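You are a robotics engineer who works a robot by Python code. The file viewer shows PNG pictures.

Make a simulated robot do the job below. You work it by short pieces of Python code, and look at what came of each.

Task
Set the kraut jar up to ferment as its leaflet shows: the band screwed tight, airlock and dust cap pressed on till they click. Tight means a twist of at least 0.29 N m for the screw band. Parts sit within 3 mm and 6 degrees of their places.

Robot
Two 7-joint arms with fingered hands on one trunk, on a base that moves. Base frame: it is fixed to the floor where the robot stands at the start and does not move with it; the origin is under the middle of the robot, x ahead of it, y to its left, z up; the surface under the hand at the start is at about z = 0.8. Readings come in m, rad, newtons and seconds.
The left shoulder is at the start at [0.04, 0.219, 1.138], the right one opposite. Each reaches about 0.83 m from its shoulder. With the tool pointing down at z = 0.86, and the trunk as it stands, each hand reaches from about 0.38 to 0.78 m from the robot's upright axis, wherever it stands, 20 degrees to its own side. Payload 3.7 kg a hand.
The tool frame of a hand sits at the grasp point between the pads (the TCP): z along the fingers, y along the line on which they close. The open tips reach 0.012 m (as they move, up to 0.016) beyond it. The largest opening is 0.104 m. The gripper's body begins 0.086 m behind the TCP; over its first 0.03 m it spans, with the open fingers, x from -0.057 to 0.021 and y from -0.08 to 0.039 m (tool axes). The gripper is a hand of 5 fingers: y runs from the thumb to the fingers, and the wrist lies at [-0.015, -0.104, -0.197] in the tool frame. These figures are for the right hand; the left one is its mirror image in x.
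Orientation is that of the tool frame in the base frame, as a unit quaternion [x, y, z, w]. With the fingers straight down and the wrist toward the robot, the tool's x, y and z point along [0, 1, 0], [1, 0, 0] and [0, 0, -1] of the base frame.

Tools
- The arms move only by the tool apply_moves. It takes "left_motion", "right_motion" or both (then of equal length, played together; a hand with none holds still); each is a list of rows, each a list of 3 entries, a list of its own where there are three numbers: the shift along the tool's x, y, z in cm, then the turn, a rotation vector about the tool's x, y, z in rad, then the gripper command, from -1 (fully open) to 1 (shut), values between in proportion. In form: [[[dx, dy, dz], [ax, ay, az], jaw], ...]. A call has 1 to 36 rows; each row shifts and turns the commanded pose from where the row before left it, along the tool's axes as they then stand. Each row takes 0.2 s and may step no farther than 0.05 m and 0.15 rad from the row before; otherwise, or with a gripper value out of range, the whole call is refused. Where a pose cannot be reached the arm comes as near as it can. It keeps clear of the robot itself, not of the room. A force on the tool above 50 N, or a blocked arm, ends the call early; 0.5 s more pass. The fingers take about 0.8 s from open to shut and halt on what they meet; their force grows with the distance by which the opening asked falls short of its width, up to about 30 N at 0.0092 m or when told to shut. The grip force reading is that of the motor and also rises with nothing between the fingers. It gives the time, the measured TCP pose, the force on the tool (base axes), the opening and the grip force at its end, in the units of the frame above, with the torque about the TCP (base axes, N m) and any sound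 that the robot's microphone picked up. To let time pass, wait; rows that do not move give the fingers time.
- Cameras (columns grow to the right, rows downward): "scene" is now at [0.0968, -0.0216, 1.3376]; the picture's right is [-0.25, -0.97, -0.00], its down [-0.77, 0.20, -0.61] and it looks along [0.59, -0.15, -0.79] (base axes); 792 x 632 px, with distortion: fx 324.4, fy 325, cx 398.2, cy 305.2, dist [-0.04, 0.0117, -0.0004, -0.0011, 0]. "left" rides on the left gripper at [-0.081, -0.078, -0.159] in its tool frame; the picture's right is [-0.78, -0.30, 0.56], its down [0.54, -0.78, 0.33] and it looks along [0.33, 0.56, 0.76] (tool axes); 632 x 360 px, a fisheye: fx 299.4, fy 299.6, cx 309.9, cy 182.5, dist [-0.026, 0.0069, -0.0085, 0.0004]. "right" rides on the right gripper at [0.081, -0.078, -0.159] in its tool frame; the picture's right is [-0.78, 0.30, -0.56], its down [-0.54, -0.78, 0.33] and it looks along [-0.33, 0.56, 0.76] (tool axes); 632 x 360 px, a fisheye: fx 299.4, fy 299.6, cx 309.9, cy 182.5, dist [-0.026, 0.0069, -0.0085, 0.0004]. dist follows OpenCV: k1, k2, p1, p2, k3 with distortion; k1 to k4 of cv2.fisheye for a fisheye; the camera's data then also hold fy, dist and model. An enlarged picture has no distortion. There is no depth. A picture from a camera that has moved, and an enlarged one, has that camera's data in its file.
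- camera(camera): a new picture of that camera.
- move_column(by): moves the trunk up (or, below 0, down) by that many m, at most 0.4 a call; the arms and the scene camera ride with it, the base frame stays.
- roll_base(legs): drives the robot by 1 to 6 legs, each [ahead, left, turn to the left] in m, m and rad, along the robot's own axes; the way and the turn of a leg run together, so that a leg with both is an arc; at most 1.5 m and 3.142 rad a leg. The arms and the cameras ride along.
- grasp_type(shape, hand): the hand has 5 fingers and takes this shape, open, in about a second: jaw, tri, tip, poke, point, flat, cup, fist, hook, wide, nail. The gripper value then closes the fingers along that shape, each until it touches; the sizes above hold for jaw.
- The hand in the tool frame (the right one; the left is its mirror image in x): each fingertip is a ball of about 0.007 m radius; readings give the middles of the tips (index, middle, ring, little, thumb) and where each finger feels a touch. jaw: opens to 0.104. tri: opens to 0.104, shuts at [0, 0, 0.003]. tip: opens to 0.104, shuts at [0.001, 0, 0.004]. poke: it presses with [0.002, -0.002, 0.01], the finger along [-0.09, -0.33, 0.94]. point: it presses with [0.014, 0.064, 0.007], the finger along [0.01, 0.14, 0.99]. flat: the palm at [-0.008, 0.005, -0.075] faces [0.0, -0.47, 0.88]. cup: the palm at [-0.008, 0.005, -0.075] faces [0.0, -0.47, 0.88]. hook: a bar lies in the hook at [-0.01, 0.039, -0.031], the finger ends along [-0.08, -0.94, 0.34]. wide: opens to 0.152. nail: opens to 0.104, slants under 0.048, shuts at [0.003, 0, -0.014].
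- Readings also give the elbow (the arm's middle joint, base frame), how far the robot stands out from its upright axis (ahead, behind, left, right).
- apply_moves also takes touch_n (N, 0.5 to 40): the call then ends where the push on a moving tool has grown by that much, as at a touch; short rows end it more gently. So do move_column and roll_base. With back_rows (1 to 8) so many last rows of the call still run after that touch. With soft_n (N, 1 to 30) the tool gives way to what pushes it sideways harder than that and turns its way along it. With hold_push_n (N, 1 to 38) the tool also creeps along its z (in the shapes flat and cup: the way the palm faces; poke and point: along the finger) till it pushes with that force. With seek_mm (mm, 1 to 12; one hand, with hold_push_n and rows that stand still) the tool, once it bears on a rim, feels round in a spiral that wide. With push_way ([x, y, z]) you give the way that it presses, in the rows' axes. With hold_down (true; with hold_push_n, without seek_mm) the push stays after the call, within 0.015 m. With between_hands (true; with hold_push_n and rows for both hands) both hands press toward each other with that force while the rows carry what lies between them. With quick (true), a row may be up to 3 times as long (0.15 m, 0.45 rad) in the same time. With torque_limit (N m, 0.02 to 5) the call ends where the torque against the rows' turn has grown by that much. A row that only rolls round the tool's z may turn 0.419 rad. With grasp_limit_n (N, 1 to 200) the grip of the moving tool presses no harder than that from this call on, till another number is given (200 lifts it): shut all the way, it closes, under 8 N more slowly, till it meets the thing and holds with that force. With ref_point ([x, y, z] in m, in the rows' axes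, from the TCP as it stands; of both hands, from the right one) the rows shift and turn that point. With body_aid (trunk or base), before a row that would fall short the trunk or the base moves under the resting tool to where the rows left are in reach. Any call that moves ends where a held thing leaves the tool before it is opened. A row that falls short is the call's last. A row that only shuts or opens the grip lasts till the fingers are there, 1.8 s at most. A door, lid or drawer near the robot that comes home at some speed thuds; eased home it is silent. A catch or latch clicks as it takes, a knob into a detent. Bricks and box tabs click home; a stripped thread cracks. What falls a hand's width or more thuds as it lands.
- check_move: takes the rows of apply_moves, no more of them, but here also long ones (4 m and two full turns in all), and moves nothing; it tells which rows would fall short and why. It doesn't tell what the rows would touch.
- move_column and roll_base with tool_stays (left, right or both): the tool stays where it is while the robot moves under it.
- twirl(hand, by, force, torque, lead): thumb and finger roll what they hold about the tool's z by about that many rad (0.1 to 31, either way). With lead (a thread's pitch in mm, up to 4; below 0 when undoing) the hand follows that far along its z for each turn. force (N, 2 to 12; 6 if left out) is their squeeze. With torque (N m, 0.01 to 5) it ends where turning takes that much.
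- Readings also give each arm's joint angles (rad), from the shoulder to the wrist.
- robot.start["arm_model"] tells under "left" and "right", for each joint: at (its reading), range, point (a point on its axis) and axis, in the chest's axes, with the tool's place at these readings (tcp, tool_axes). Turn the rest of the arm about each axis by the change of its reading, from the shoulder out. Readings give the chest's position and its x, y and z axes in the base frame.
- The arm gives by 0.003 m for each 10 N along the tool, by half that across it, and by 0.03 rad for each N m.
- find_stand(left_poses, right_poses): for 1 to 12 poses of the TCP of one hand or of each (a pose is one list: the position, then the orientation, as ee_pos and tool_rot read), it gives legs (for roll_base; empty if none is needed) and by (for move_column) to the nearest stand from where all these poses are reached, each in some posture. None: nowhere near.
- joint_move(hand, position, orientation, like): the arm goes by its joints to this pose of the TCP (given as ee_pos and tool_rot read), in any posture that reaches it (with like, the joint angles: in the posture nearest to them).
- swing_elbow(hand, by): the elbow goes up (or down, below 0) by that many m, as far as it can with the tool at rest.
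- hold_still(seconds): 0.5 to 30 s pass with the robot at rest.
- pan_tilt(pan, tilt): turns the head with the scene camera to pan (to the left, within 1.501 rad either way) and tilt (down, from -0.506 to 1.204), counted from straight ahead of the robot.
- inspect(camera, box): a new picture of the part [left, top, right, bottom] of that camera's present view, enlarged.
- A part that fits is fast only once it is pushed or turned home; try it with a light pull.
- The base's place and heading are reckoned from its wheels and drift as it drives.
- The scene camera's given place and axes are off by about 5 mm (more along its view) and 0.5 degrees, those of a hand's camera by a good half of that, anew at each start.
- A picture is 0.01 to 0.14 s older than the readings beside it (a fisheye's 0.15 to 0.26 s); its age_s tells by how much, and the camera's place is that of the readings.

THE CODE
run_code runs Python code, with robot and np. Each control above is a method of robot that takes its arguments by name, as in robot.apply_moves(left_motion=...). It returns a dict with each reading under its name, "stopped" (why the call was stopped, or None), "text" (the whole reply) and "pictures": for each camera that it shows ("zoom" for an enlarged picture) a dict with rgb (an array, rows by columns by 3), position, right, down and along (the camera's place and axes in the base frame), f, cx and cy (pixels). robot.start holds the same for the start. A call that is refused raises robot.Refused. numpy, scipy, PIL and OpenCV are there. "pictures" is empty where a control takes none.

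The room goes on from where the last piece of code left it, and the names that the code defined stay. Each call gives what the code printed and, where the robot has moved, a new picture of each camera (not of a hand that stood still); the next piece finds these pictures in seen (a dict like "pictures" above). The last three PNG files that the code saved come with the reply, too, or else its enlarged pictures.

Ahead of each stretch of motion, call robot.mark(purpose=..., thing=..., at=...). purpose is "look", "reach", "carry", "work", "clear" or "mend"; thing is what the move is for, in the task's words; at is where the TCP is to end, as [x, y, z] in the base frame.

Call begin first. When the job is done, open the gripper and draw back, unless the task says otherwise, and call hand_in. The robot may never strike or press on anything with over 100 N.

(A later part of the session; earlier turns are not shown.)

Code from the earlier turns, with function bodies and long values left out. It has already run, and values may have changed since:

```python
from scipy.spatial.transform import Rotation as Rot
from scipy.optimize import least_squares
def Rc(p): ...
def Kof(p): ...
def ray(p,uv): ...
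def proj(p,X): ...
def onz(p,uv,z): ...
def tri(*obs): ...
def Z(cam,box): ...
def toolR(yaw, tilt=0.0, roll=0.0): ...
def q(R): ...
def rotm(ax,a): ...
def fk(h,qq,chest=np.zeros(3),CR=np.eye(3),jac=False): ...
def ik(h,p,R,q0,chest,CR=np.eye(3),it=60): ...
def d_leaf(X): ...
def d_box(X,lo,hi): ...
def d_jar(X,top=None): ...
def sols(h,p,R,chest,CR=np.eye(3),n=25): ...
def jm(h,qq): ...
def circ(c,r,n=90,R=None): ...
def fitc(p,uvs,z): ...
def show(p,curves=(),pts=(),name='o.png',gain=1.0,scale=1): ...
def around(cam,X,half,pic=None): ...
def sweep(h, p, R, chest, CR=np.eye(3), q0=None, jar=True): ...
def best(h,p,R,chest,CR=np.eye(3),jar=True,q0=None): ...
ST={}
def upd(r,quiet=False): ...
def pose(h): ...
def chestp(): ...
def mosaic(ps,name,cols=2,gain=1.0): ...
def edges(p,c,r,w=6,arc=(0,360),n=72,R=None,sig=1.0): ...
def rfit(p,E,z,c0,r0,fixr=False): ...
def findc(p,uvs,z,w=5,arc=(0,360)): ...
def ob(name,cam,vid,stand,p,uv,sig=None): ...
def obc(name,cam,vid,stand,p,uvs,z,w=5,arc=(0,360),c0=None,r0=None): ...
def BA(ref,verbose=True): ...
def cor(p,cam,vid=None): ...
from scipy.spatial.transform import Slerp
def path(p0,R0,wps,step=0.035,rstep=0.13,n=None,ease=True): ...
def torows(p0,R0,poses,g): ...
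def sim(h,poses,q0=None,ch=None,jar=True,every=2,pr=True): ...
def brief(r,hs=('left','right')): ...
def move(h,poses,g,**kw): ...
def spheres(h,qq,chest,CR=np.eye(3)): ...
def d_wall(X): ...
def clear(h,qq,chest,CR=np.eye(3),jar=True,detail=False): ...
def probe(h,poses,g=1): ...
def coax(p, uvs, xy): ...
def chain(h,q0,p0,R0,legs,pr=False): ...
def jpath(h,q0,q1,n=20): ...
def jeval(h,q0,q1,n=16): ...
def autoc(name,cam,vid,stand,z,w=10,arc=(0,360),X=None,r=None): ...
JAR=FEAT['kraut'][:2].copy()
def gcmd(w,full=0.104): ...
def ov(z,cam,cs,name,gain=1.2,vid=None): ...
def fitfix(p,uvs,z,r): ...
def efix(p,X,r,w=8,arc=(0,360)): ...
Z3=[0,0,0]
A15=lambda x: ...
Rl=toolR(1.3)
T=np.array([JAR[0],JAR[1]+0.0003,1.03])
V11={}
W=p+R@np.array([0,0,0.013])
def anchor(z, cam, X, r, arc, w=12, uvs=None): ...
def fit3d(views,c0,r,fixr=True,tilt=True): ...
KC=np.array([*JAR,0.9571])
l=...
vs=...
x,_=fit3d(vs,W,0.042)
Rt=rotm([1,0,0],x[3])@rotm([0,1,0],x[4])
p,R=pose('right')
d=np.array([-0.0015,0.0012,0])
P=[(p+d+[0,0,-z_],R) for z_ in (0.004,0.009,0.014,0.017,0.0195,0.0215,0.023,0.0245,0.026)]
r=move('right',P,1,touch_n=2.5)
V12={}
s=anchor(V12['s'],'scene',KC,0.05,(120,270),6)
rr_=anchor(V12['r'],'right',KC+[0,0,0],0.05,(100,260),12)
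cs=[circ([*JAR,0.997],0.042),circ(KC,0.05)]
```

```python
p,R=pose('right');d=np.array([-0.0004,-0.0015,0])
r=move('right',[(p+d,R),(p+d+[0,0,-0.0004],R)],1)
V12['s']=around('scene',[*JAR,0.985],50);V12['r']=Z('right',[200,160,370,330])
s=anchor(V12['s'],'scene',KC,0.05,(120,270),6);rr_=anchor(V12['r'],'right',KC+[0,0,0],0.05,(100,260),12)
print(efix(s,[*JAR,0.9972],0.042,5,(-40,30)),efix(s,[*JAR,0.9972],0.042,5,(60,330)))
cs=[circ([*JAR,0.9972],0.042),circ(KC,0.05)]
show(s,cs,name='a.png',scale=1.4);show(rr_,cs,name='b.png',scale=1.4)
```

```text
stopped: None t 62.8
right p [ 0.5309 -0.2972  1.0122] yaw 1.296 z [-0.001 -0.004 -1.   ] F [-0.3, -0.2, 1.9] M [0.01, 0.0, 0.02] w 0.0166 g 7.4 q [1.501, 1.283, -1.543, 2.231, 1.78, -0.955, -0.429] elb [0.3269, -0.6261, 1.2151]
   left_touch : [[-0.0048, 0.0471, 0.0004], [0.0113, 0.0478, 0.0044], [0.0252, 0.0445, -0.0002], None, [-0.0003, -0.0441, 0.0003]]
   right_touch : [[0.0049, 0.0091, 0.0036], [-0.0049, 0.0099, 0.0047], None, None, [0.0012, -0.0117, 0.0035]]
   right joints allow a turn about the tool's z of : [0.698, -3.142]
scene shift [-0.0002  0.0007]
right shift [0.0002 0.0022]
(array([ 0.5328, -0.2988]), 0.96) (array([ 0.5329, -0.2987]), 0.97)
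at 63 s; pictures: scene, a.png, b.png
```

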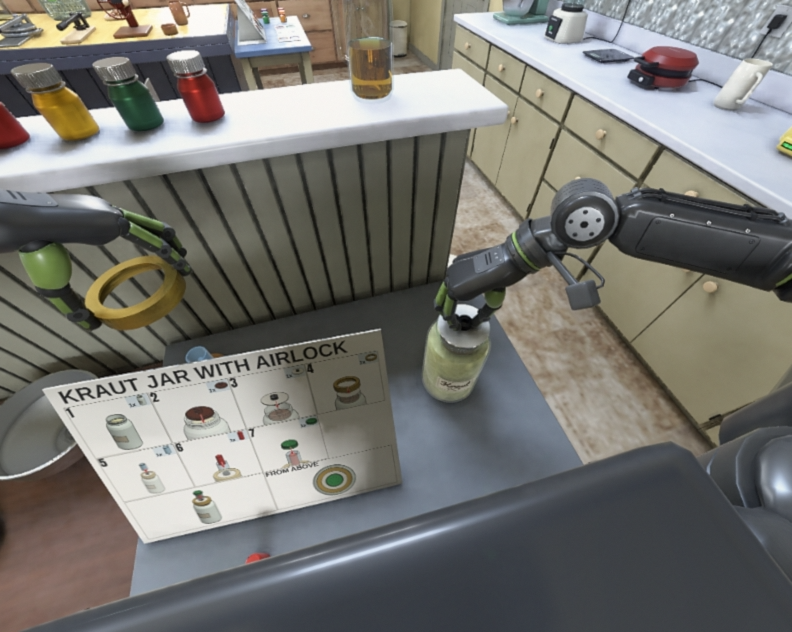

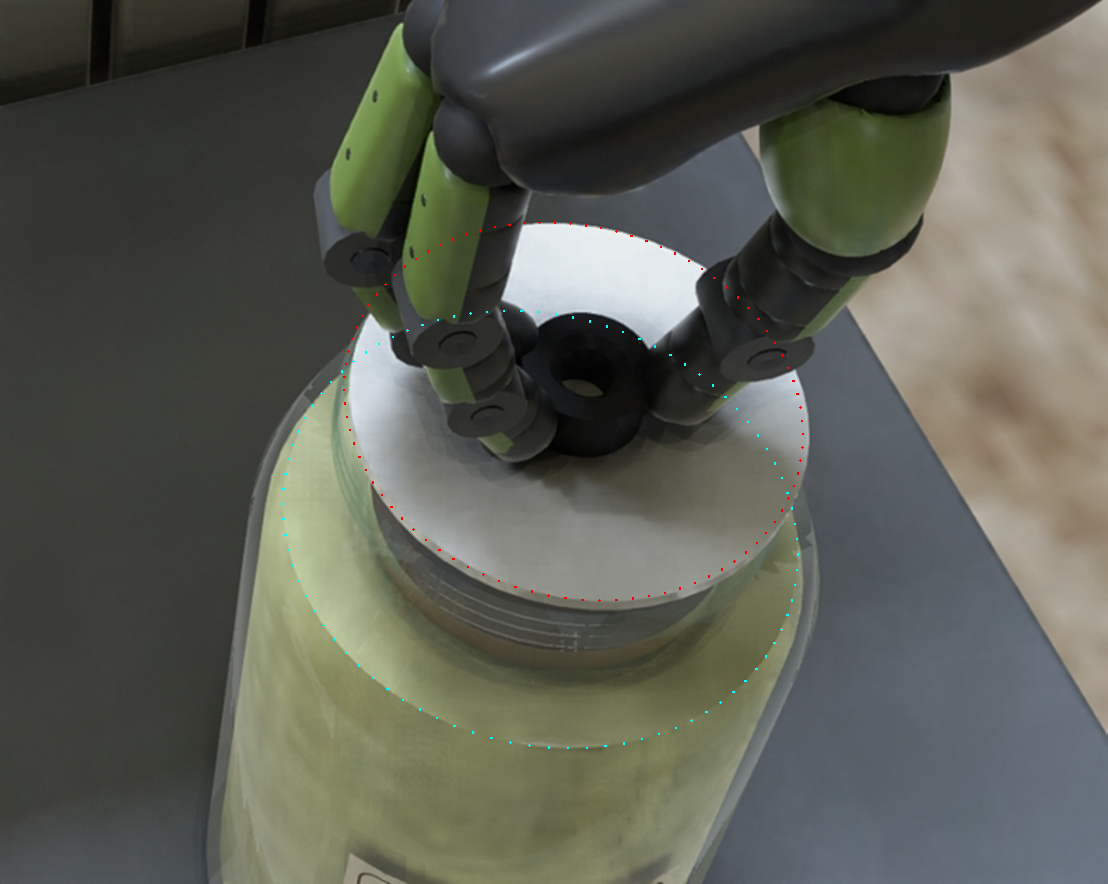

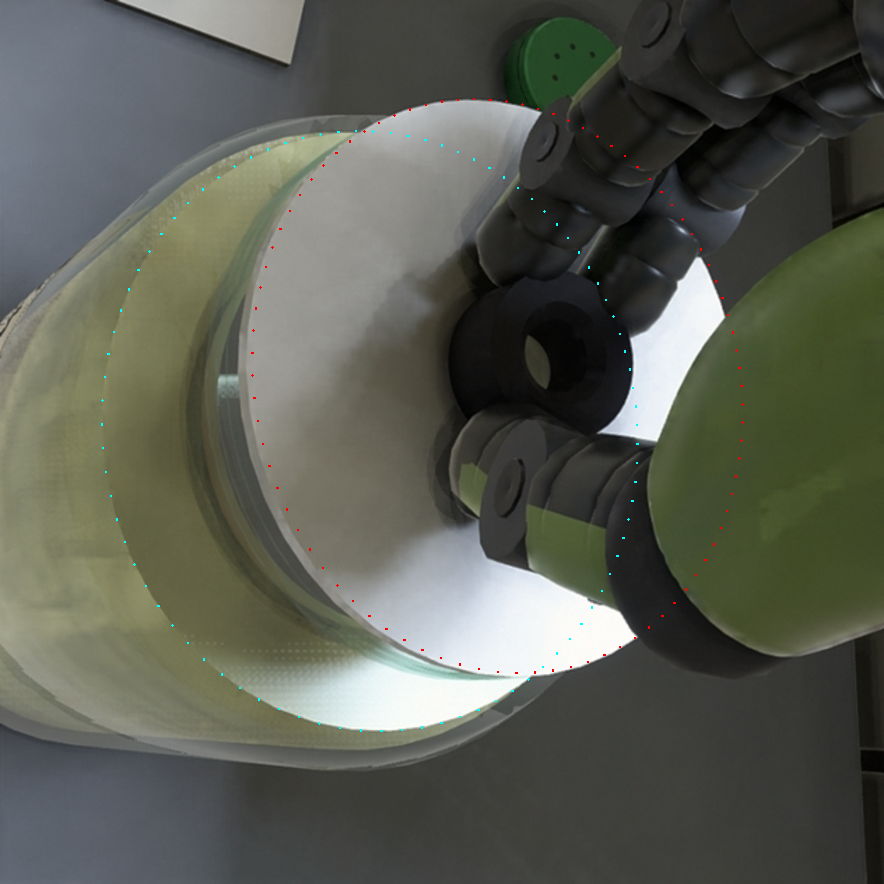

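```python
robot.mark(purpose='clear',thing='lid',at=[0.531,-0.297,1.04])
rows=[[Z3,Z3,gcmd(0.02)],[Z3,Z3,gcmd(0.032)],[[0,0,-0.3],Z3,gcmd(0.04)],[[0,0,-1.0],Z3,gcmd(0.045)],[[0,-0.3,-1.5],Z3,gcmd(0.05)]]
r=upd(robot.apply_moves(right_motion=rows),True);brief(r,['right'])
zs=around('scene',[*JAR,0.985],50);s=anchor(zs,'scene',KC,0.05,(120,270),6)
print(efix(s,[*JAR,0.9972],0.042,5,(-40,60)))
show(s,[circ([*JAR,0.9972],0.042),circ(KC,0.05)],name='a.png',scale=1.4)
c,CR=chestp()
def sideR(phi,t):
    z_=np.array([np.cos(phi)*np.cos(t),np.sin(phi)*np.cos(t),-np.sin(t)]);y_=np.array([np.sin(phi),-np.cos(phi),0]);return np.c_[np.cross(y_,z_),y_,z_]
p,R=pose('right')
for phi in (1.1,1.4,1.7):
  for t in (0.1,0.3):
    Rs=sideR(phi,t);T=np.array([*JAR,0.905]);h_=np.array([np.cos(phi),np.sin(phi),0])
    mid=Slerp([0,1],Rot.from_matrix([R,Rs]))([0.35,0.75]).as_matrix()
    legs=[('out',[(T-0.12*h_+[0,0,0.15],mid[0]),(T-0.16*h_+[0,0,0.06],mid[1]),(T-0.11*h_+[0,0,0.005],Rs)],True),('in',[(T,Rs)],2)]
    print(phi,t)
    for o in chain('right',ST['right_joint angles'],p,R,legs): print('   ',o)
```

```text
stopped: None t 64.6
right p [ 0.5307 -0.3001  1.0379] yaw 1.296 z [ 0.001 -0.006 -1.   ] F [0.6, -0.2, -0.5] M [0.01, 0.02, 0.03] w 0.0482 g 0.1 q [1.548, 1.292, -1.492, 2.231, 1.845, -1.021, -0.421] elb [0.3284, -0.6266, 1.2208]
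   left_touch : [[-0.0048, 0.0474, 0.0023], [0.0112, 0.0485, 0.0038], [0.0257, 0.0437, -0.0003], None, [-0.0007, -0.0448, 0.0007]]
   right joints allow a turn about the tool's z of : [0.698, -3.142]
scene shift [-0.0002  0.0007]
(array([ 0.533 , -0.2988]), 0.93)
1.1 0.1
    ('out', False, array([ 2.29,  2.55, -2.55,  2.01,  2.56, -0.57, -0.53]), array([ 0.04, -0.51,  1.04]), np.float64(0.02), np.float64(-0.57), {})
    ('in', False, array([ 2.37,  2.55, -2.55,  2.26,  2.31, -0.2 , -0.44]), array([ 0.05, -0.51,  1.03]), np.float64(0.02), np.float64(-0.2), {})
1.1 0.3
    ('out', False, array([ 2.23,  2.55, -2.55,  2.12,  2.2 , -0.45, -0.25]), array([ 0.03, -0.51,  1.05]), np.float64(0.02), np.float64(-0.44), {})
    ('in', False, array([ 2.36,  2.55, -2.55,  2.36,  1.05, -0.22,  0.74]), array([ 0.05, -0.51,  1.03]), np.float64(0.02), np.float64(-0.22), {})
1.4 0.1
    ('out', False, array([ 2.64,  2.55, -2.55,  1.74,  2.19, -1.04, -0.17]), array([ 0.11, -0.51,  0.99]), np.float64(0.02), np.float64(-0.92), {})
    ('in', False, array([ 2.59,  2.55, -2.55,  2.05,  2.01, -0.71, -0.08]), array([ 0.1 , -0.51,  1.  ]), np.float64(0.02), np.float64(-0.71), {})
1.4 0.3
    ('out', False, array([ 2.24,  2.11, -2.55,  1.91,  2.84, -0.57, -0.71]), array([ 0.11, -0.61,  1.12]), np.float64(0.02), np.float64(-0.57), {})
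    ('in', False, array([ 2.32,  2.12, -2.55,  2.24,  2.84, -0.17, -0.83]), array([ 0.12, -0.6 ,  1.11]), np.float64(0.02), np.float64(-0.17), {})
1.7 0.1
    ('out', False, array([-0.15,  1.06, -0.3 ,  1.41,  2.84, -1.07, -0.58]), array([ 0.22, -0.6 ,  1.06]), np.float64(0.02), np.float64(-1.02), {})
    ('in', True, array([-0.19,  0.97, -0.38,  1.71,  2.76, -0.75, -0.59]), array([ 0.2 , -0.59,  1.04]), np.float64(0.02), np.float64(-0.75), {})
1.7 0.3
    ('out', False, array([-0.2 ,  1.2 , -0.32,  1.55,  2.84, -0.89, -0.65]), array([ 0.22, -0.62,  1.1 ]), np.float64(0.02), np.float64(-0.89), {})
    ('in', True, array([-0.17,  1.13, -0.45,  1.84,  2.73, -0.55, -0.6 ]), array([ 0.21, -0.61,  1.08]), np.float64(0.02), np.float64(-0.55), {})
at 65 s; pictures: scene, right, a.png
```

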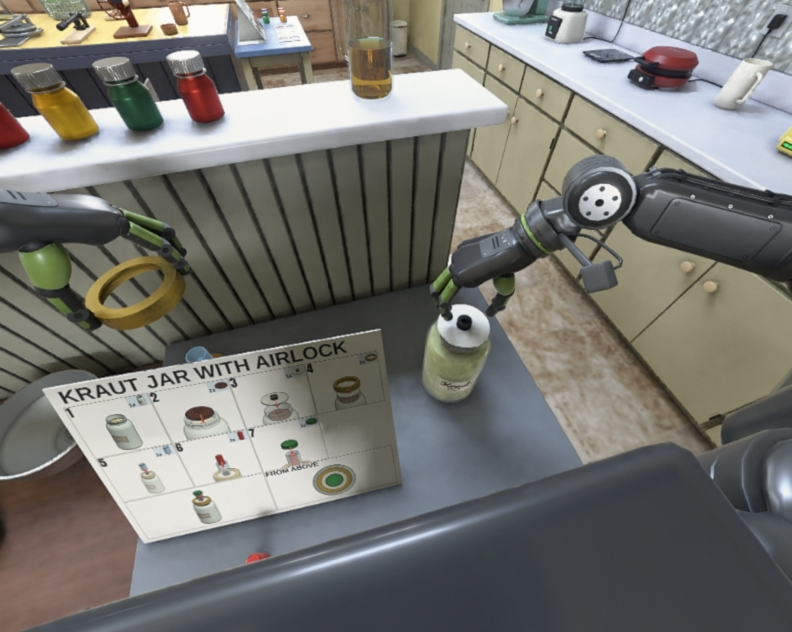

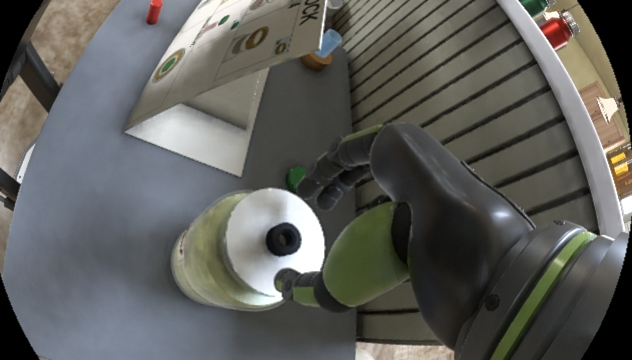

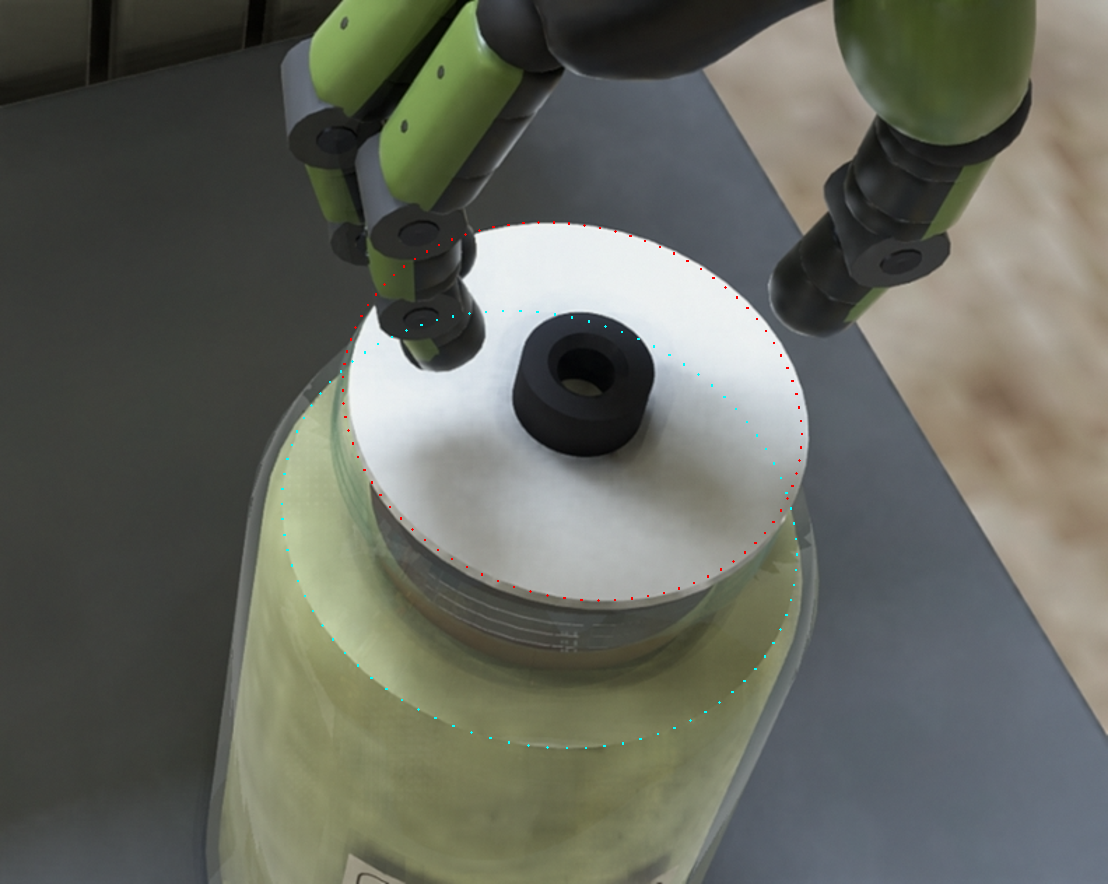

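```python
q0=np.array(ST['right_joint angles']);print(q0)
for phi in (1.2,1.6,1.9):
  for t in (0.15,0.35):
    Rs=sideR(phi,t);T=np.array([*JAR,0.905]);h_=np.array([np.cos(phi),np.sin(phi),0])
    ss=sols('right',T-0.11*h_,Rs,c,CR,n=40)
    ss=[s for s in ss if jm('right',s)>0.15]
    ss.sort(key=lambda s:np.linalg.norm(s-q0))
    print(phi,t)
    for s in ss[:3]:
        qs=sim('right',path(T-0.11*h_,Rs,[(T,Rs)]),s,jar=2,pr=False)
        print('  ',s.round(2),fk('right',s,c,CR)[2][3].round(2),'->',qs[-1].round(2),np.round(jeval('right',q0,s),3))
```

```text
[ 1.548  1.292 -1.492  2.231  1.845 -1.021 -0.421]
1.2 0.15
   [ 0.34  1.49 -1.58  1.89  1.17  0.98  1.26] [ 0.24 -0.64  1.18] -> [ 0.38  1.29 -1.51  2.03  1.47  0.79  0.87] [ 0.1   -0.003  0.006]
   [-0.69  0.42  0.45  1.89  2.21 -0.79 -0.25] [ 0.05 -0.47  0.99] -> [-0.59  0.41  0.13  2.03  1.96 -0.47 -0.12] [ 0.131 -0.038  0.   ]
   [ 1.08  1.46 -2.38  1.89 -1.91 -1.06 -1.91] [ 0.26 -0.64  1.19] -> [ 1.05  1.22 -2.29  2.03 -1.54 -1.02 -2.28] [0.254 0.027 0.   ]
1.2 0.35
   [ 0.56  1.6  -1.75  2.03  1.28  0.77  1.07] [ 0.22 -0.64  1.21] -> [ 0.61  1.36 -1.69  2.16  1.78  0.68  0.53] [ 0.078 -0.013  0.004]
   [ 0.11  1.6  -1.31  2.03  1.29  0.79  1.07] [ 0.23 -0.64  1.21] -> [ 0.2   1.35 -1.23  2.16  1.76  0.59  0.5 ] [ 0.078 -0.014  0.004]
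   [-0.66  0.32  0.57  2.03  1.78 -0.88  0.01] [ 0.05 -0.44  0.98] -> [-0.56  0.24  0.26  2.16  1.36 -0.69  0.28] [ 0.138 -0.029 -0.   ]
1.6 0.15
   [-0.33  0.7   0.24  1.53  2.28 -1.14 -0.25] [ 0.16 -0.54  0.99] -> [-0.37  0.6   0.08  1.81  2.12 -0.87 -0.16] [0.068 0.006 0.   ]
   [-0.19  0.4   0.53  1.53  1.89 -1.45 -0.07] [ 0.18 -0.46  0.94] -> [-0.27  0.21  0.39  1.81  1.72 -1.27  0.01] [0.093 0.039 0.   ]
   [-0.03  0.2   0.77  1.53  1.62 -1.72 -0.02] [ 0.23 -0.4   0.92] -> [-0.12 -0.05  0.64  1.81  1.49 -1.6   0.02] [ 0.122  0.057 -0.   ]
1.6 0.35
   [ 0.67  1.47 -1.56  1.67  0.41  0.77  1.92] [ 0.25 -0.64  1.18] -> [ 0.61  1.37 -1.5   1.94  0.67  0.44  1.59] [0.133 0.058 0.   ]
   [ 0.16  1.45 -0.99  1.67  0.3   0.74  2.01] [ 0.24 -0.64  1.17] -> [ 0.14  1.33 -0.95  1.94  0.37  0.38  1.85] [0.139 0.06  0.   ]
   [ 0.12  1.45 -0.95  1.67  0.29  0.74  2.02] [ 0.24 -0.64  1.17] -> [ 0.12  1.32 -0.92  1.94  0.34  0.38  1.87] [ 0.139  0.06  -0.   ]
1.9 0.15
   [ 0.21  1.01 -0.56  1.2   2.71 -1.28 -0.52] [ 0.27 -0.59  1.05] -> [ 0.04  1.02 -0.57  1.6   2.69 -0.92 -0.53] [0.033 0.019 0.   ]
   [ 0.11  0.56  0.25  1.2   1.95 -1.64 -0.18] [ 0.27 -0.5   0.96] -> [-0.1   0.4   0.22  1.6   1.86 -1.44 -0.06] [0.092 0.057 0.   ]
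   [ 0.19  0.38  0.52  1.2   1.67 -1.84 -0.13] [ 0.29 -0.45  0.94] -> [-0.01  0.16  0.47  1.6   1.61 -1.72 -0.01] [0.123 0.043 0.   ]
1.9 0.35
   [ 0.04  0.9  -0.12  1.36  2.25 -1.28 -0.33] [ 0.25 -0.57  1.03] -> [-0.13  0.86 -0.16  1.74  2.14 -0.97 -0.2 ] [0.052 0.035 0.   ]
   [ 0.14  0.42  0.47  1.36  1.61 -1.77 -0.15] [ 0.28 -0.47  0.94] -> [-0.04  0.22  0.41  1.74  1.53 -1.64 -0.02] [0.11  0.057 0.   ]
   [ 0.16  0.4   0.51  1.36  1.58 -1.8  -0.15] [ 0.28 -0.46  0.94] -> [-0.03  0.18  0.45  1.74  1.5  -1.69 -0.02] [0.115 0.052 0.   ]
at 65 s; pictures: none, as the robot has not moved
```

```python
phi,t=1.72,0.25;Rs=sideR(phi,t);h_=np.array([np.cos(phi),np.sin(phi),0]);TJ=np.array([*JAR,0.90])
PRE=TJ-0.115*h_+[0,0,0.015]
qpre,ok=ik('right',PRE,Rs,[-0.05,0.7,0.15,1.45,2.0,-1.35,-0.2],c,CR);print(ok,qpre.round(2),fk('right',qpre,c,CR)[2][3])
p,R=pose('right');Rm=Slerp([0,1],Rot.from_matrix([R,Rs]))([0.2]).as_matrix()[0]
OUT=np.array([0.548,-0.435,1.04])
P=path(p,R,[(p+[0.004,-0.05,0.012],R),(OUT,Rm)])
qs=sim('right',P,jar=2)
wide=np.array([[0.006,0.087,-0.013],[-0.045,0.087,-0.02],[0,-0.085,-0.013],[0,0.06,0.004],[0,-0.06,0.004]])
for s_ in np.linspace(0,1,9):
    qq=qs[-1]+s_*(qpre-qs[-1]);pp,RR,PP=fk('right',qq,c,CR);tp=pp+wide@RR.T
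    print(round(s_,2),pp.round(3),'tips-jar',(d_jar(tp,1.01)-0.009).min().round(3),'tips z',tp[:,2].min().round(3),{a:b for a,b in clear('right',qq,c,CR,True,True).items() if b<0.05})
sim('right',path(PRE,Rs,[(TJ,Rs)]),qpre,jar=2)
print(robot.check_move(right_motion=torows(p,R,P,-1))['text'])
```

```text
True [-0.17  0.68  0.27  1.49  2.09 -1.31 -0.16] [ 0.1979 -0.5317  0.9822]
0 True [ 0.531 -0.31   1.041] [ 1.55  1.32 -1.49  2.22  1.87 -1.03 -0.47] elb [ 0.32 -0.63  1.22] {}
2 True [ 0.535 -0.356  1.05 ] [ 1.55  1.42 -1.47  2.13  2.   -1.11 -0.65] elb [ 0.29 -0.64  1.23] {}
4 True [ 0.543 -0.407  1.047] [ 1.51  1.5  -1.48  1.94  2.2  -1.16 -0.8 ] elb [ 0.26 -0.64  1.22] {}
6 True [ 0.548 -0.435  1.04 ] [ 1.48  1.52 -1.51  1.81  2.3  -1.19 -0.88] elb [ 0.26 -0.64  1.22] {}
0.0 [ 0.548 -0.435  1.04 ] tips-jar 0.044 tips z 1.029 {}
0.12 [ 0.565 -0.409  1.038] tips-jar 0.034 tips z 1.027 {}
0.25 [ 0.577 -0.38   1.033] tips-jar 0.028 tips z 1.02 {}
0.38 [ 0.586 -0.354  1.025] tips-jar 0.029 tips z 1.011 {}
0.5 [ 0.591 -0.337  1.016] tips-jar 0.023 tips z 0.999 {}
0.62 [ 0.593 -0.332  1.002] tips-jar 0.012 tips z 0.984 {}
0.75 [ 0.59  -0.343  0.981] tips-jar 0.012 tips z 0.966 {}
0.88 [ 0.578 -0.37   0.952] tips-jar 0.029 tips z 0.931 {}
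1.0 [ 0.55  -0.411  0.915] tips-jar 0.064 tips z 0.876 {}
0 True [ 0.549 -0.402  0.914] [-0.19  0.67  0.27  1.52  2.08 -1.29 -0.15] elb [ 0.19 -0.53  0.98] {}
2 True [ 0.542 -0.355  0.908] [-0.24  0.61  0.22  1.65  2.01 -1.19 -0.12] elb [ 0.18 -0.51  0.97] {}
4 True [ 0.535 -0.307  0.901] [-0.27  0.55  0.16  1.76  1.93 -1.09 -0.08] elb [ 0.17 -0.5   0.96] {}
5 True [ 0.533 -0.298  0.9  ] [-0.27  0.54  0.14  1.78  1.92 -1.07 -0.07] elb [ 0.17 -0.49  0.96] {}
every row is in reach
right fingertips at the last pose, as now bent (base frame): [[0.555, -0.402, 1.043], [0.57, -0.409, 1.039], [0.576, -0.464, 1.088], [0.586, -0.47, 1.091], [0.533, -0.463, 1.034]]
at 65 s; pictures: scene
```

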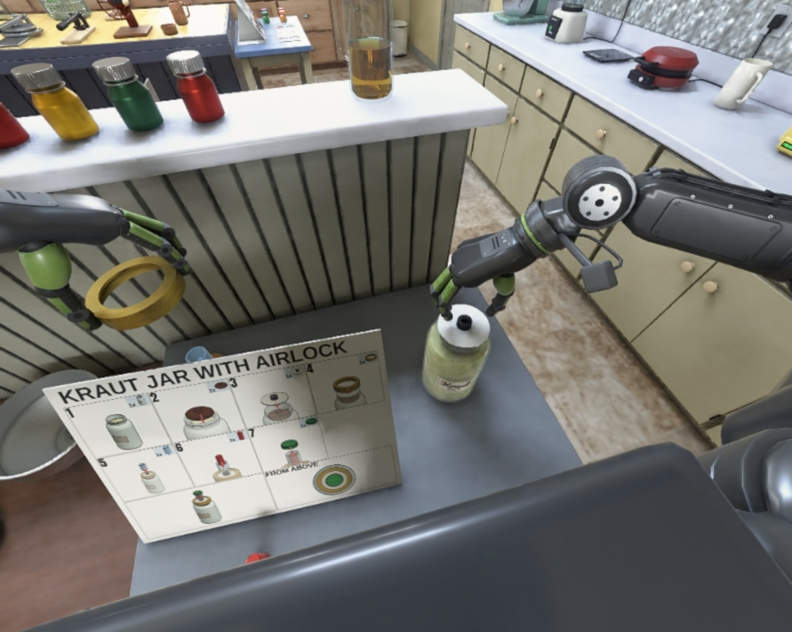

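```python
res=[]
for oy in (-0.45,-0.49):
 for fr in (0.2,0.4):
  for back in (0.13,0.16):
   for qg in ([-0.05,0.7,0.15,1.45,2.0,-1.35,-0.2],[0.05,0.95,-0.25,1.4,2.4,-1.2,-0.4]):
    PRE=TJ-back*h_+[0,0,0.03]
    qpre,ok=ik('right',PRE,Rs,qg,c,CR)
    Rm=Slerp([0,1],Rot.from_matrix([R,Rs]))([fr]).as_matrix()[0];OUT=np.array([0.545,oy,1.03])
    qs=sim('right',path(p,R,[(p+[0.004,-0.06,0.012],R),(OUT,Rm)]),jar=2,pr=False);m=1
    for s_ in np.linspace(0,1,13):
        qq=qs[-1]+s_*(qpre-qs[-1]);pp,RR,PP=fk('right',qq,c,CR);tp=pp+wide@RR.T
        m=min(m,(d_jar(tp,1.01)-0.009).min(),clear('right',qq,c,CR))
    qe=sim('right',path(PRE,Rs,[(TJ,Rs)]),qpre,jar=2,pr=False)[-1]
    print(oy,fr,back,qs[-1].round(2),qpre.round(2),round(m,3),qe.round(2))
```

```text
-0.45 0.2 0.13 [ 1.46  1.53 -1.52  1.78  2.32 -1.2  -0.94] [-0.17  0.72  0.3   1.48  2.11 -1.34 -0.14] 0.024 [-0.27  0.54  0.14  1.78  1.92 -1.07 -0.07]
-0.45 0.2 0.13 [ 1.46  1.53 -1.52  1.78  2.32 -1.2  -0.94] [-0.23  1.04 -0.04  1.48  2.57 -1.08 -0.4 ] 0.022 [-0.25  0.92 -0.22  1.78  2.41 -0.73 -0.36]
-0.45 0.2 0.16 [ 1.46  1.53 -1.52  1.78  2.32 -1.2  -0.94] [-0.11  0.75  0.3   1.36  2.13 -1.41 -0.18] 0.041 [-0.28  0.54  0.14  1.78  1.92 -1.07 -0.07]
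-0.45 0.2 0.16 [ 1.46  1.53 -1.52  1.78  2.32 -1.2  -0.94] [-0.17  1.05 -0.06  1.36  2.58 -1.18 -0.42] 0.036 [-0.25  0.92 -0.22  1.78  2.41 -0.73 -0.36]
-0.45 0.4 0.13 [ 1.4   1.54 -1.57  1.68  2.53 -1.18 -0.87] [-0.17  0.72  0.3   1.48  2.11 -1.34 -0.14] 0.022 [-0.27  0.54  0.14  1.78  1.92 -1.07 -0.07]
-0.45 0.4 0.13 [ 1.4   1.54 -1.57  1.68  2.53 -1.18 -0.87] [-0.23  1.04 -0.04  1.48  2.57 -1.08 -0.4 ] 0.034 [-0.25  0.92 -0.22  1.78  2.41 -0.73 -0.36]
-0.45 0.4 0.16 [ 1.4   1.54 -1.57  1.68  2.53 -1.18 -0.87] [-0.11  0.75  0.3   1.36  2.13 -1.41 -0.18] 0.047 [-0.28  0.54  0.14  1.78  1.92 -1.07 -0.07]
-0.45 0.4 0.16 [ 1.4   1.54 -1.57  1.68  2.53 -1.18 -0.87] [-0.17  1.05 -0.06  1.36  2.58 -1.18 -0.42] 0.048 [-0.25  0.92 -0.22  1.78  2.41 -0.73 -0.36]
-0.49 0.2 0.13 [ 1.46  1.55 -1.53  1.66  2.35 -1.3  -1.05] [-0.17  0.72  0.3   1.48  2.11 -1.34 -0.14] 0.035 [-0.27  0.54  0.14  1.78  1.92 -1.07 -0.07]
-0.49 0.2 0.13 [ 1.46  1.55 -1.53  1.66  2.35 -1.3  -1.05] [-0.23  1.04 -0.04  1.48  2.57 -1.08 -0.4 ] 0.037 [-0.25  0.92 -0.22  1.78  2.41 -0.73 -0.36]
-0.49 0.2 0.16 [ 1.46  1.55 -1.53  1.66  2.35 -1.3  -1.05] [-0.11  0.75  0.3   1.36  2.13 -1.41 -0.18] 0.053 [-0.28  0.54  0.14  1.78  1.92 -1.07 -0.07]
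-0.49 0.2 0.16 [ 1.46  1.55 -1.53  1.66  2.35 -1.3  -1.05] [-0.17  1.05 -0.06  1.36  2.58 -1.18 -0.42] 0.053 [-0.25  0.92 -0.22  1.78  2.41 -0.73 -0.36]
-0.49 0.4 0.13 [ 1.41  1.54 -1.57  1.54  2.56 -1.29 -0.95] [-0.17  0.72  0.3   1.48  2.11 -1.34 -0.14] 0.033 [-0.27  0.54  0.14  1.78  1.92 -1.07 -0.07]
-0.49 0.4 0.13 [ 1.41  1.54 -1.57  1.54  2.56 -1.29 -0.95] [-0.23  1.04 -0.04  1.48  2.57 -1.08 -0.4 ] 0.046 [-0.25  0.92 -0.22  1.78  2.41 -0.73 -0.36]
-0.49 0.4 0.16 [ 1.41  1.54 -1.57  1.54  2.56 -1.29 -0.95] [-0.11  0.75  0.3   1.36  2.13 -1.41 -0.18] 0.056 [-0.28  0.54  0.14  1.78  1.92 -1.07 -0.07]
-0.49 0.4 0.16 [ 1.41  1.54 -1.57  1.54  2.56 -1.29 -0.95] [-0.17  1.05 -0.06  1.36  2.58 -1.18 -0.42] 0.064 [-0.25  0.92 -0.22  1.78  2.41 -0.73 -0.36]
at 65 s; pictures: none, as the robot has not moved
```

```python
robot.mark(purpose='reach',thing='jar',at=[float(TJ[0]),float(TJ[1]),0.90])
PRE=TJ-0.16*h_+[0,0,0.03]
qpre,ok=ik('right',PRE,Rs,[-0.11,0.75,0.3,1.36,2.13,-1.41,-0.18],c,CR)
Rm=Slerp([0,1],Rot.from_matrix([R,Rs]))([0.3]).as_matrix()[0];OUT=np.array([0.545,-0.48,1.03])
P=path(p,R,[(p+[0.004,-0.06,0.012],R),(OUT,Rm)])
g=np.linspace(gcmd(0.05),-1,len(P))
r=move('right',P,g)
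r=upd(robot.grasp_type(shape='wide',hand='right'),True);print(r['right_fingertips'],r['right_gripper_width'])
try:
    r=upd(robot.joint_move(hand='right',position=PRE.tolist(),orientation=q(Rs),like=qpre.tolist()),True);brief(r,['right'])
except robot.Refused as e: print('refused',e)
```

```text
stopped: None t 67.4
right p [ 0.545  -0.479   1.0309] yaw 0.974 z [-0.221  0.335 -0.916] F [0.7, 0.2, 0.4] M [0.0, 0.0, 0.0] w 0.1037 g 0.2 q [1.377, 1.539, -1.475, 1.635, 2.442, -1.272, -0.962] elb [0.2491, -0.6421, 1.2185]
   left_touch : [[-0.0047, 0.0471, 0.0023], [0.0111, 0.0478, 0.0043], [0.0263, 0.044, 0.0005], None, [0.0008, -0.0455, 0.0014]]
   right joints allow a turn about the tool's z of : [3.84, -2.094]
[[0.0064, 0.0821, -0.0131], [-0.0113, 0.0815, -0.0123], [-0.0288, 0.0783, -0.0118], [-0.0461, 0.0721, -0.0304], [-0.0009, -0.0834, -0.0138]] 0.1499
stopped: None t 71.9
right p [ 0.5564 -0.4559  0.9294] yaw 0.148 z [-0.144  0.959 -0.246] F [0.4, 0.4, 0.2] M [0.0, -0.01, 0.01] w 0.1515 g 0.0 q [-0.112, 0.738, 0.314, 1.377, 2.114, -1.414, -0.161] elb [0.2114, -0.5455, 0.9899]
   left_touch : [[-0.0045, 0.0469, 0.0011], [0.0119, 0.0471, 0.0046], [0.0247, 0.0442, -0.0003], None, [-0.0018, -0.0442, 0.0016]]
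at 72 s; pictures: scene, right
```

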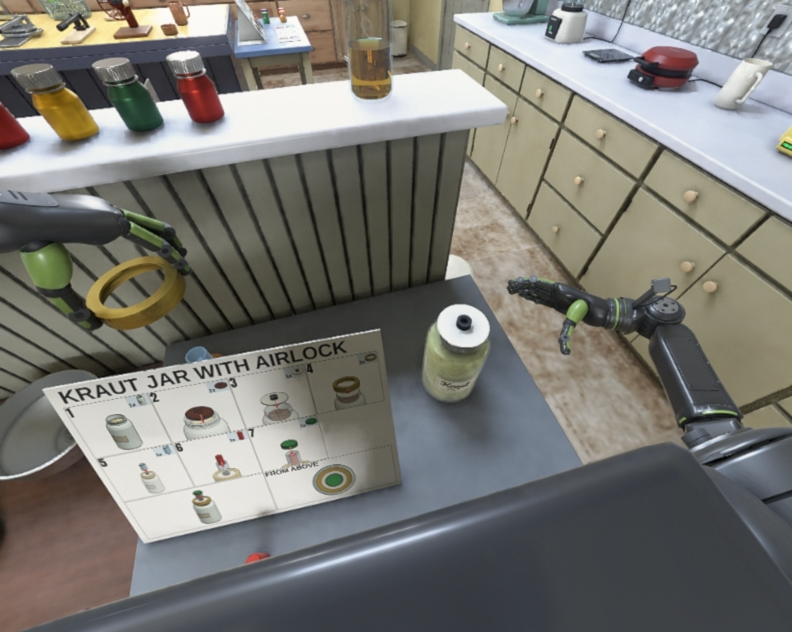

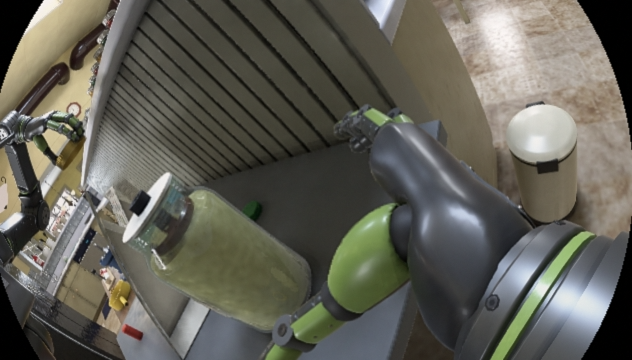

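```python
zr=around('right',[*JAR,0.985],48);zc=cor(zr,'right')
show(zc,[circ([*JAR,0.9972],0.042),circ([*JAR,0.957],0.05),circ([*JAR,1.0087],0.0124)],name='a.png',scale=1.5,gain=1.2)
c,CR=chestp();p,R=pose('left');boff=np.array([0.006,0.002,0])
def bandpose(yaw,z,J=None):
    J=JAR if J is None else J;Rr=toolR(yaw);return (np.array([*J,z])-Rr@boff,Rr)
for y0 in (0.3,-0.1):
    legs=[('over',[([0.555,-0.12,1.15],toolR(-0.6)),bandpose(y0,1.04)],2),('down',[bandpose(y0,0.995)],2)]+[('t%.1f'%y,[bandpose(y,0.995)],2) for y in np.arange(y0-0.5,-2.5,-0.5)]
    for o in chain('left',ST['left_joint angles'],p,R,legs): print('   ',o)
```

```text
('over', False, array([ 1.57, -0.38, -1.53,  1.47,  1.  , -1.97,  2.06]), array([ 0.51, -0.03,  1.22]), np.float64(0.02), np.float64(-1.54), {})
    ('down', False, array([ 1.47, -0.38, -1.61,  1.47,  0.93, -1.92,  2.08]), array([ 0.51, -0.03,  1.19]), np.float64(0.02), np.float64(-1.92), {})
    ('t-0.2', False, array([ 1.51, -0.26, -1.63,  1.69,  0.87, -1.65,  1.73]), array([0.52, 0.01, 1.2 ]), np.float64(0.02), np.float64(-1.65), {})
    ('t-0.7', True, array([ 1.52, -0.09, -1.64,  1.8 ,  0.89, -1.31,  1.3 ]), array([0.53, 0.06, 1.21]), np.float64(0.16), np.float64(-1.31), {})
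    ('t-1.2', True, array([ 1.53,  0.02, -1.63,  1.77,  1.13, -0.98,  0.68]), array([0.54, 0.1 , 1.21]), np.float64(0.32), np.float64(-0.98), {})
    ('t-1.7', True, array([ 1.49,  0.03, -1.58,  1.6 ,  1.59, -0.92, -0.16]), array([0.54, 0.1 , 1.2 ]), np.float64(0.42), np.float64(-0.89), {})
    ('t-2.2', True, array([ 1.42, -0.08, -1.48,  1.33,  1.89, -1.2 , -0.89]), array([0.53, 0.07, 1.18]), np.float64(0.33), np.float64(-0.93), {})
    ('over', True, array([ 1.47, -0.3 , -1.46,  1.66,  0.84, -1.86,  1.7 ]), array([ 0.52, -0.  ,  1.19]), np.float64(0.1), np.float64(-1.54), {})
    ('down', True, array([ 1.4 , -0.29, -1.55,  1.66,  0.77, -1.79,  1.73]), array([0.51, 0.  , 1.17]), np.float64(0.11), np.float64(-1.79), {})
    ('t-0.6', True, array([ 1.42, -0.12, -1.56,  1.79,  0.81, -1.46,  1.32]), array([0.53, 0.05, 1.18]), np.float64(0.13), np.float64(-1.46), {})
    ('t-1.1', True, array([ 1.43,  0.  , -1.55,  1.79,  1.01, -1.13,  0.77]), array([0.53, 0.09, 1.18]), np.float64(0.29), np.float64(-1.13), {})
    ('t-1.6', True, array([ 1.43,  0.03, -1.52,  1.64,  1.43, -0.98, -0.  ]), array([0.53, 0.1 , 1.18]), np.float64(0.41), np.float64(-0.98), {})
    ('t-2.1', True, array([ 1.38, -0.05, -1.44,  1.39,  1.78, -1.18, -0.75]), array([0.53, 0.07, 1.17]), np.float64(0.35), np.float64(-0.99), {})
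at 72 s; pictures: a.png
```

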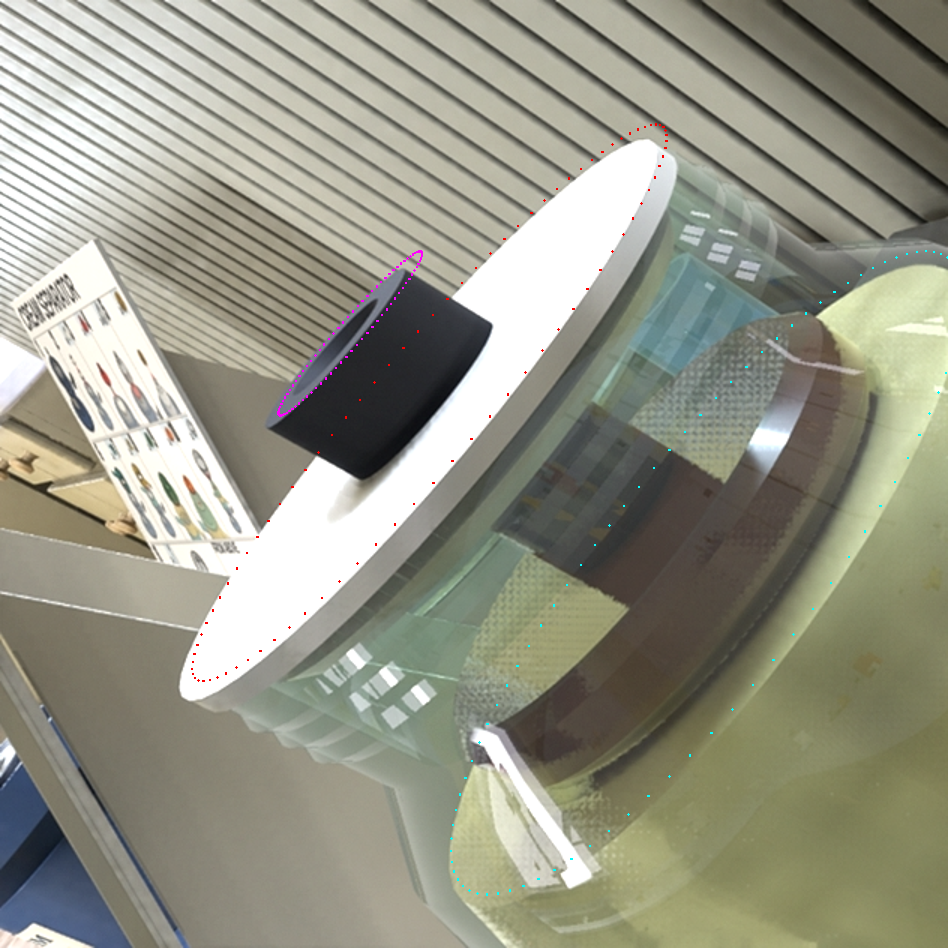

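```python
def move2(PL,gL,PR,gR,**kw):
    n=max(len(PL),len(PR));gL=list(np.broadcast_to(gL,(len(PL),)));gR=list(np.broadcast_to(gR,(len(PR),)))
    PL=PL+[PL[-1]]*(n-len(PL));PR=PR+[PR[-1]]*(n-len(PR));gL+=[gL[-1]]*(n-len(gL));gR+=[gR[-1]]*(n-len(gR))
    r=upd(robot.apply_moves(left_motion=torows(*pose('left'),PL,gL),right_motion=torows(*pose('right'),PR,gR),**kw),True);brief(r);return r
Y0=-0.4
p,R=pose('left');PL=path(p,R,[([0.555,-0.10,1.15],toolR(-0.7)),(bandpose(Y0,1.075)[0]+[0.003,0.035,0],toolR(-0.45)),bandpose(Y0,1.027)],step=0.035)
sim('left',PL,jar=2,every=3)
print('band bottom vs leaflet',min(d_leaf(circ(pp-[0,0,0.015],0.06)).min() for pp,_ in PL))
pr,Rr=pose('right');PR=path(pr,Rr,[(TJ-0.07*h_+[0,0,0.006],Rs),(TJ,Rs)],n=len(PL)-2)
print(robot.check_move(left_motion=torows(p,R,PL,1))['text'].split('\n')[0],robot.check_move(right_motion=torows(pr,Rr,PR,-1))['text'].split('\n')[0])
robot.mark(purpose='carry',thing='screw band',at=[*bandpose(Y0,1.0)[0]])
r=move2(PL,1,PR,-1)
```

```text
0 True [0.56  0.092 1.161] [ 1.26  1.08 -0.67  2.16  1.7  -1.54  0.16] elb [0.38 0.38 1.19] {}
3 True [ 0.559 -0.003  1.158] [ 1.39  0.78 -0.83  2.22  1.48 -1.6   0.56] elb [0.45 0.32 1.19] {}
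6 True [ 0.555 -0.103  1.15 ] [ 1.49  0.45 -1.01  2.17  1.26 -1.67  0.89] elb [0.51 0.23 1.21] {}
9 True [ 0.542 -0.201  1.118] [ 1.52  0.12 -1.2   2.03  1.05 -1.72  1.2 ] elb [0.54 0.13 1.21] {}
12 True [ 0.531 -0.282  1.06 ] [ 1.46 -0.14 -1.38  1.83  0.87 -1.72  1.4 ] elb [0.53 0.05 1.19] {}
14 True [ 0.529 -0.302  1.027] [ 1.42 -0.2  -1.46  1.76  0.8  -1.68  1.44] elb [0.52 0.03 1.18] {}
band bottom vs leaflet 0.025982244473560956
every row is in reach every row is in reach
stopped: None t 75.4
left p [ 0.5313 -0.3034  1.0299] yaw -0.397 z [ 0.003 -0.001 -1.   ] F [0.7, -0.3, 0.0] M [-0.03, 0.0, -0.04] w 0.087 g 19.7 q [1.59, -0.183, -1.574, 1.763, 0.939, -1.546, 1.559] elb [0.5246, 0.0336, 1.2297]
right p [ 0.5347 -0.2986  0.9007] yaw 0.15 z [-0.143  0.958 -0.249] F [-0.1, -0.5, 0.6] M [-0.03, -0.03, -0.01] w 0.1515 g 0.0 q [-0.267, 0.517, 0.152, 1.791, 1.883, -1.089, -0.056] elb [0.1667, -0.488, 0.9544]
   left_touch : [[-0.0051, 0.0466, 0.0012], [0.0106, 0.0481, 0.0048], [0.0257, 0.0439, 0.0005], None, [0.0007, -0.0455, 0.0]]
   left joints allow a turn about the tool's z of : [2.443, -0.524]
   right joints allow a turn about the tool's z of : [3.491, -2.443]
at 75 s; pictures: scene, right, left
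```

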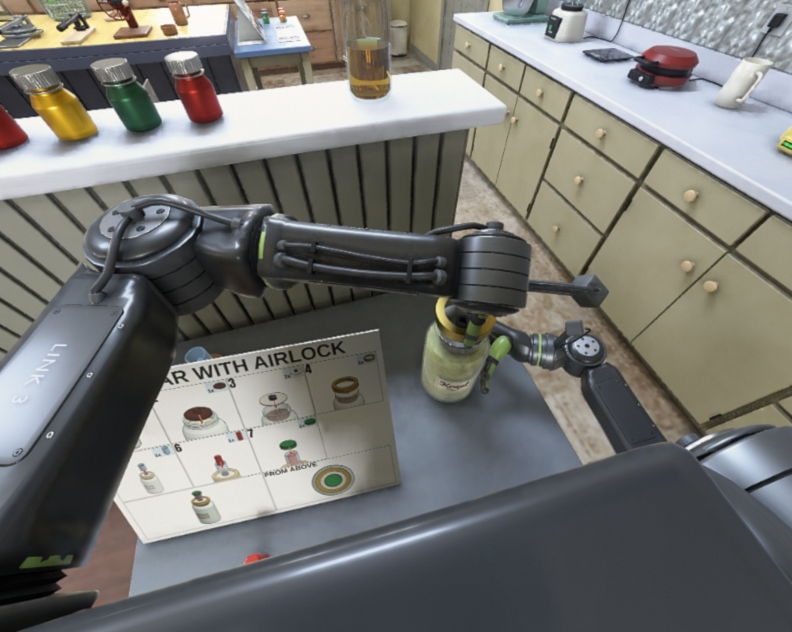

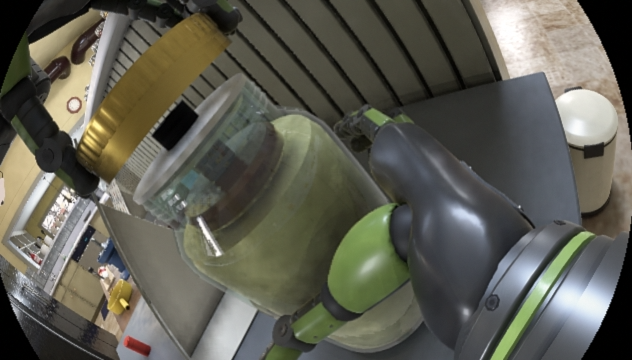

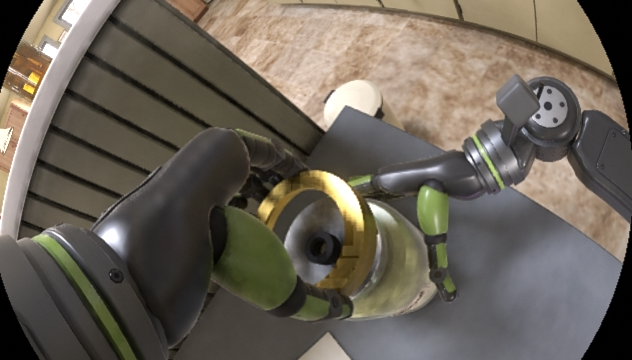

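```python
robot.mark(purpose='work',thing='jar',at=[float(TJ[0]),float(TJ[1]),0.90])
r=upd(robot.apply_moves(right_motion=[[Z3,Z3,1]],grasp_limit_n=6),True);brief(r,['right']);print(r['right_fingertips'])
if r['right_grip_force']>3:
    r=upd(robot.apply_moves(right_motion=[[Z3,Z3,1],[Z3,Z3,1]],grasp_limit_n=16),True);brief(r,['right']);print(r['right_fingertips'])
V13={};V13['s']=around('scene',[*JAR,0.985],50);V13['l']=Z('left',[240,160,410,330]);V13['r']=around('right',[*JAR,1.005],95)
```

```text
stopped: None t 77.5
right p [ 0.5368 -0.3     0.9013] yaw 0.15 z [-0.143  0.958 -0.247] F [4.5, -1.5, 1.2] M [0.01, 0.06, 0.31] w 0.1088 g 5.8 q [-0.265, 0.517, 0.155, 1.787, 1.887, -1.091, -0.058] elb [0.1697, -0.4892, 0.9555]
   left_mean force : [-0.04, 0.02, -0.38]
   left_touch : [[-0.0059, 0.0467, 0.0013], [0.0109, 0.0484, 0.0038], [0.0255, 0.0439, 0.0001], None, [-0.0004, -0.0448, 0.0001]]
   right_mean force : [1.89, -0.67, 0.28]
   right_touch : [[0.0091, 0.0493, -0.0217], [-0.0113, 0.0525, 0.0037], [-0.0274, 0.052, 0.0013], None, [0.0001, -0.057, -0.0074]]
   right joints allow a turn about the tool's z of : [3.491, -2.443]
[[0.0054, 0.0635, 0.0013], [-0.0111, 0.059, 0.0039], [-0.0283, 0.0571, 0.0005], [-0.043, 0.0528, -0.0165], [0.0007, -0.0639, -0.002]]
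stopped: None t 78.2
right p [ 0.5353 -0.3015  0.9008] yaw 0.156 z [-0.149  0.957 -0.247] F [1.2, -5.4, 0.1] M [0.08, -0.02, 0.22] w 0.106 g 15.5 q [-0.262, 0.52, 0.154, 1.784, 1.89, -1.098, -0.059] elb [0.1657, -0.4907, 0.954]
   left_mean force : [0.16, -0.19, -0.1]
   left_touch : [[-0.0049, 0.048, 0.0007], [0.0108, 0.0482, 0.0034], [0.0261, 0.0435, -0.0003], None, [0.0006, -0.0444, 0.0]]
   right_mean force : [2.25, -4.69, 0.18]
   right_touch : [[0.0078, 0.0498, -0.0222], [-0.0108, 0.0538, 0.0035], [-0.0268, 0.0528, 0.0015], None, [0.0008, -0.0562, -0.0073]]
   right joints allow a turn about the tool's z of : [3.491, -2.443]
[[0.006, 0.0654, 0.0005], [-0.0109, 0.0595, 0.0037], [-0.0279, 0.0577, 0.0004], [-0.043, 0.0528, -0.0165], [0.0001, -0.0628, 0.0002]]
at 78 s; pictures: scene, right, 197_zoom.png, 198_zoom.png, 200_zoom.png
```

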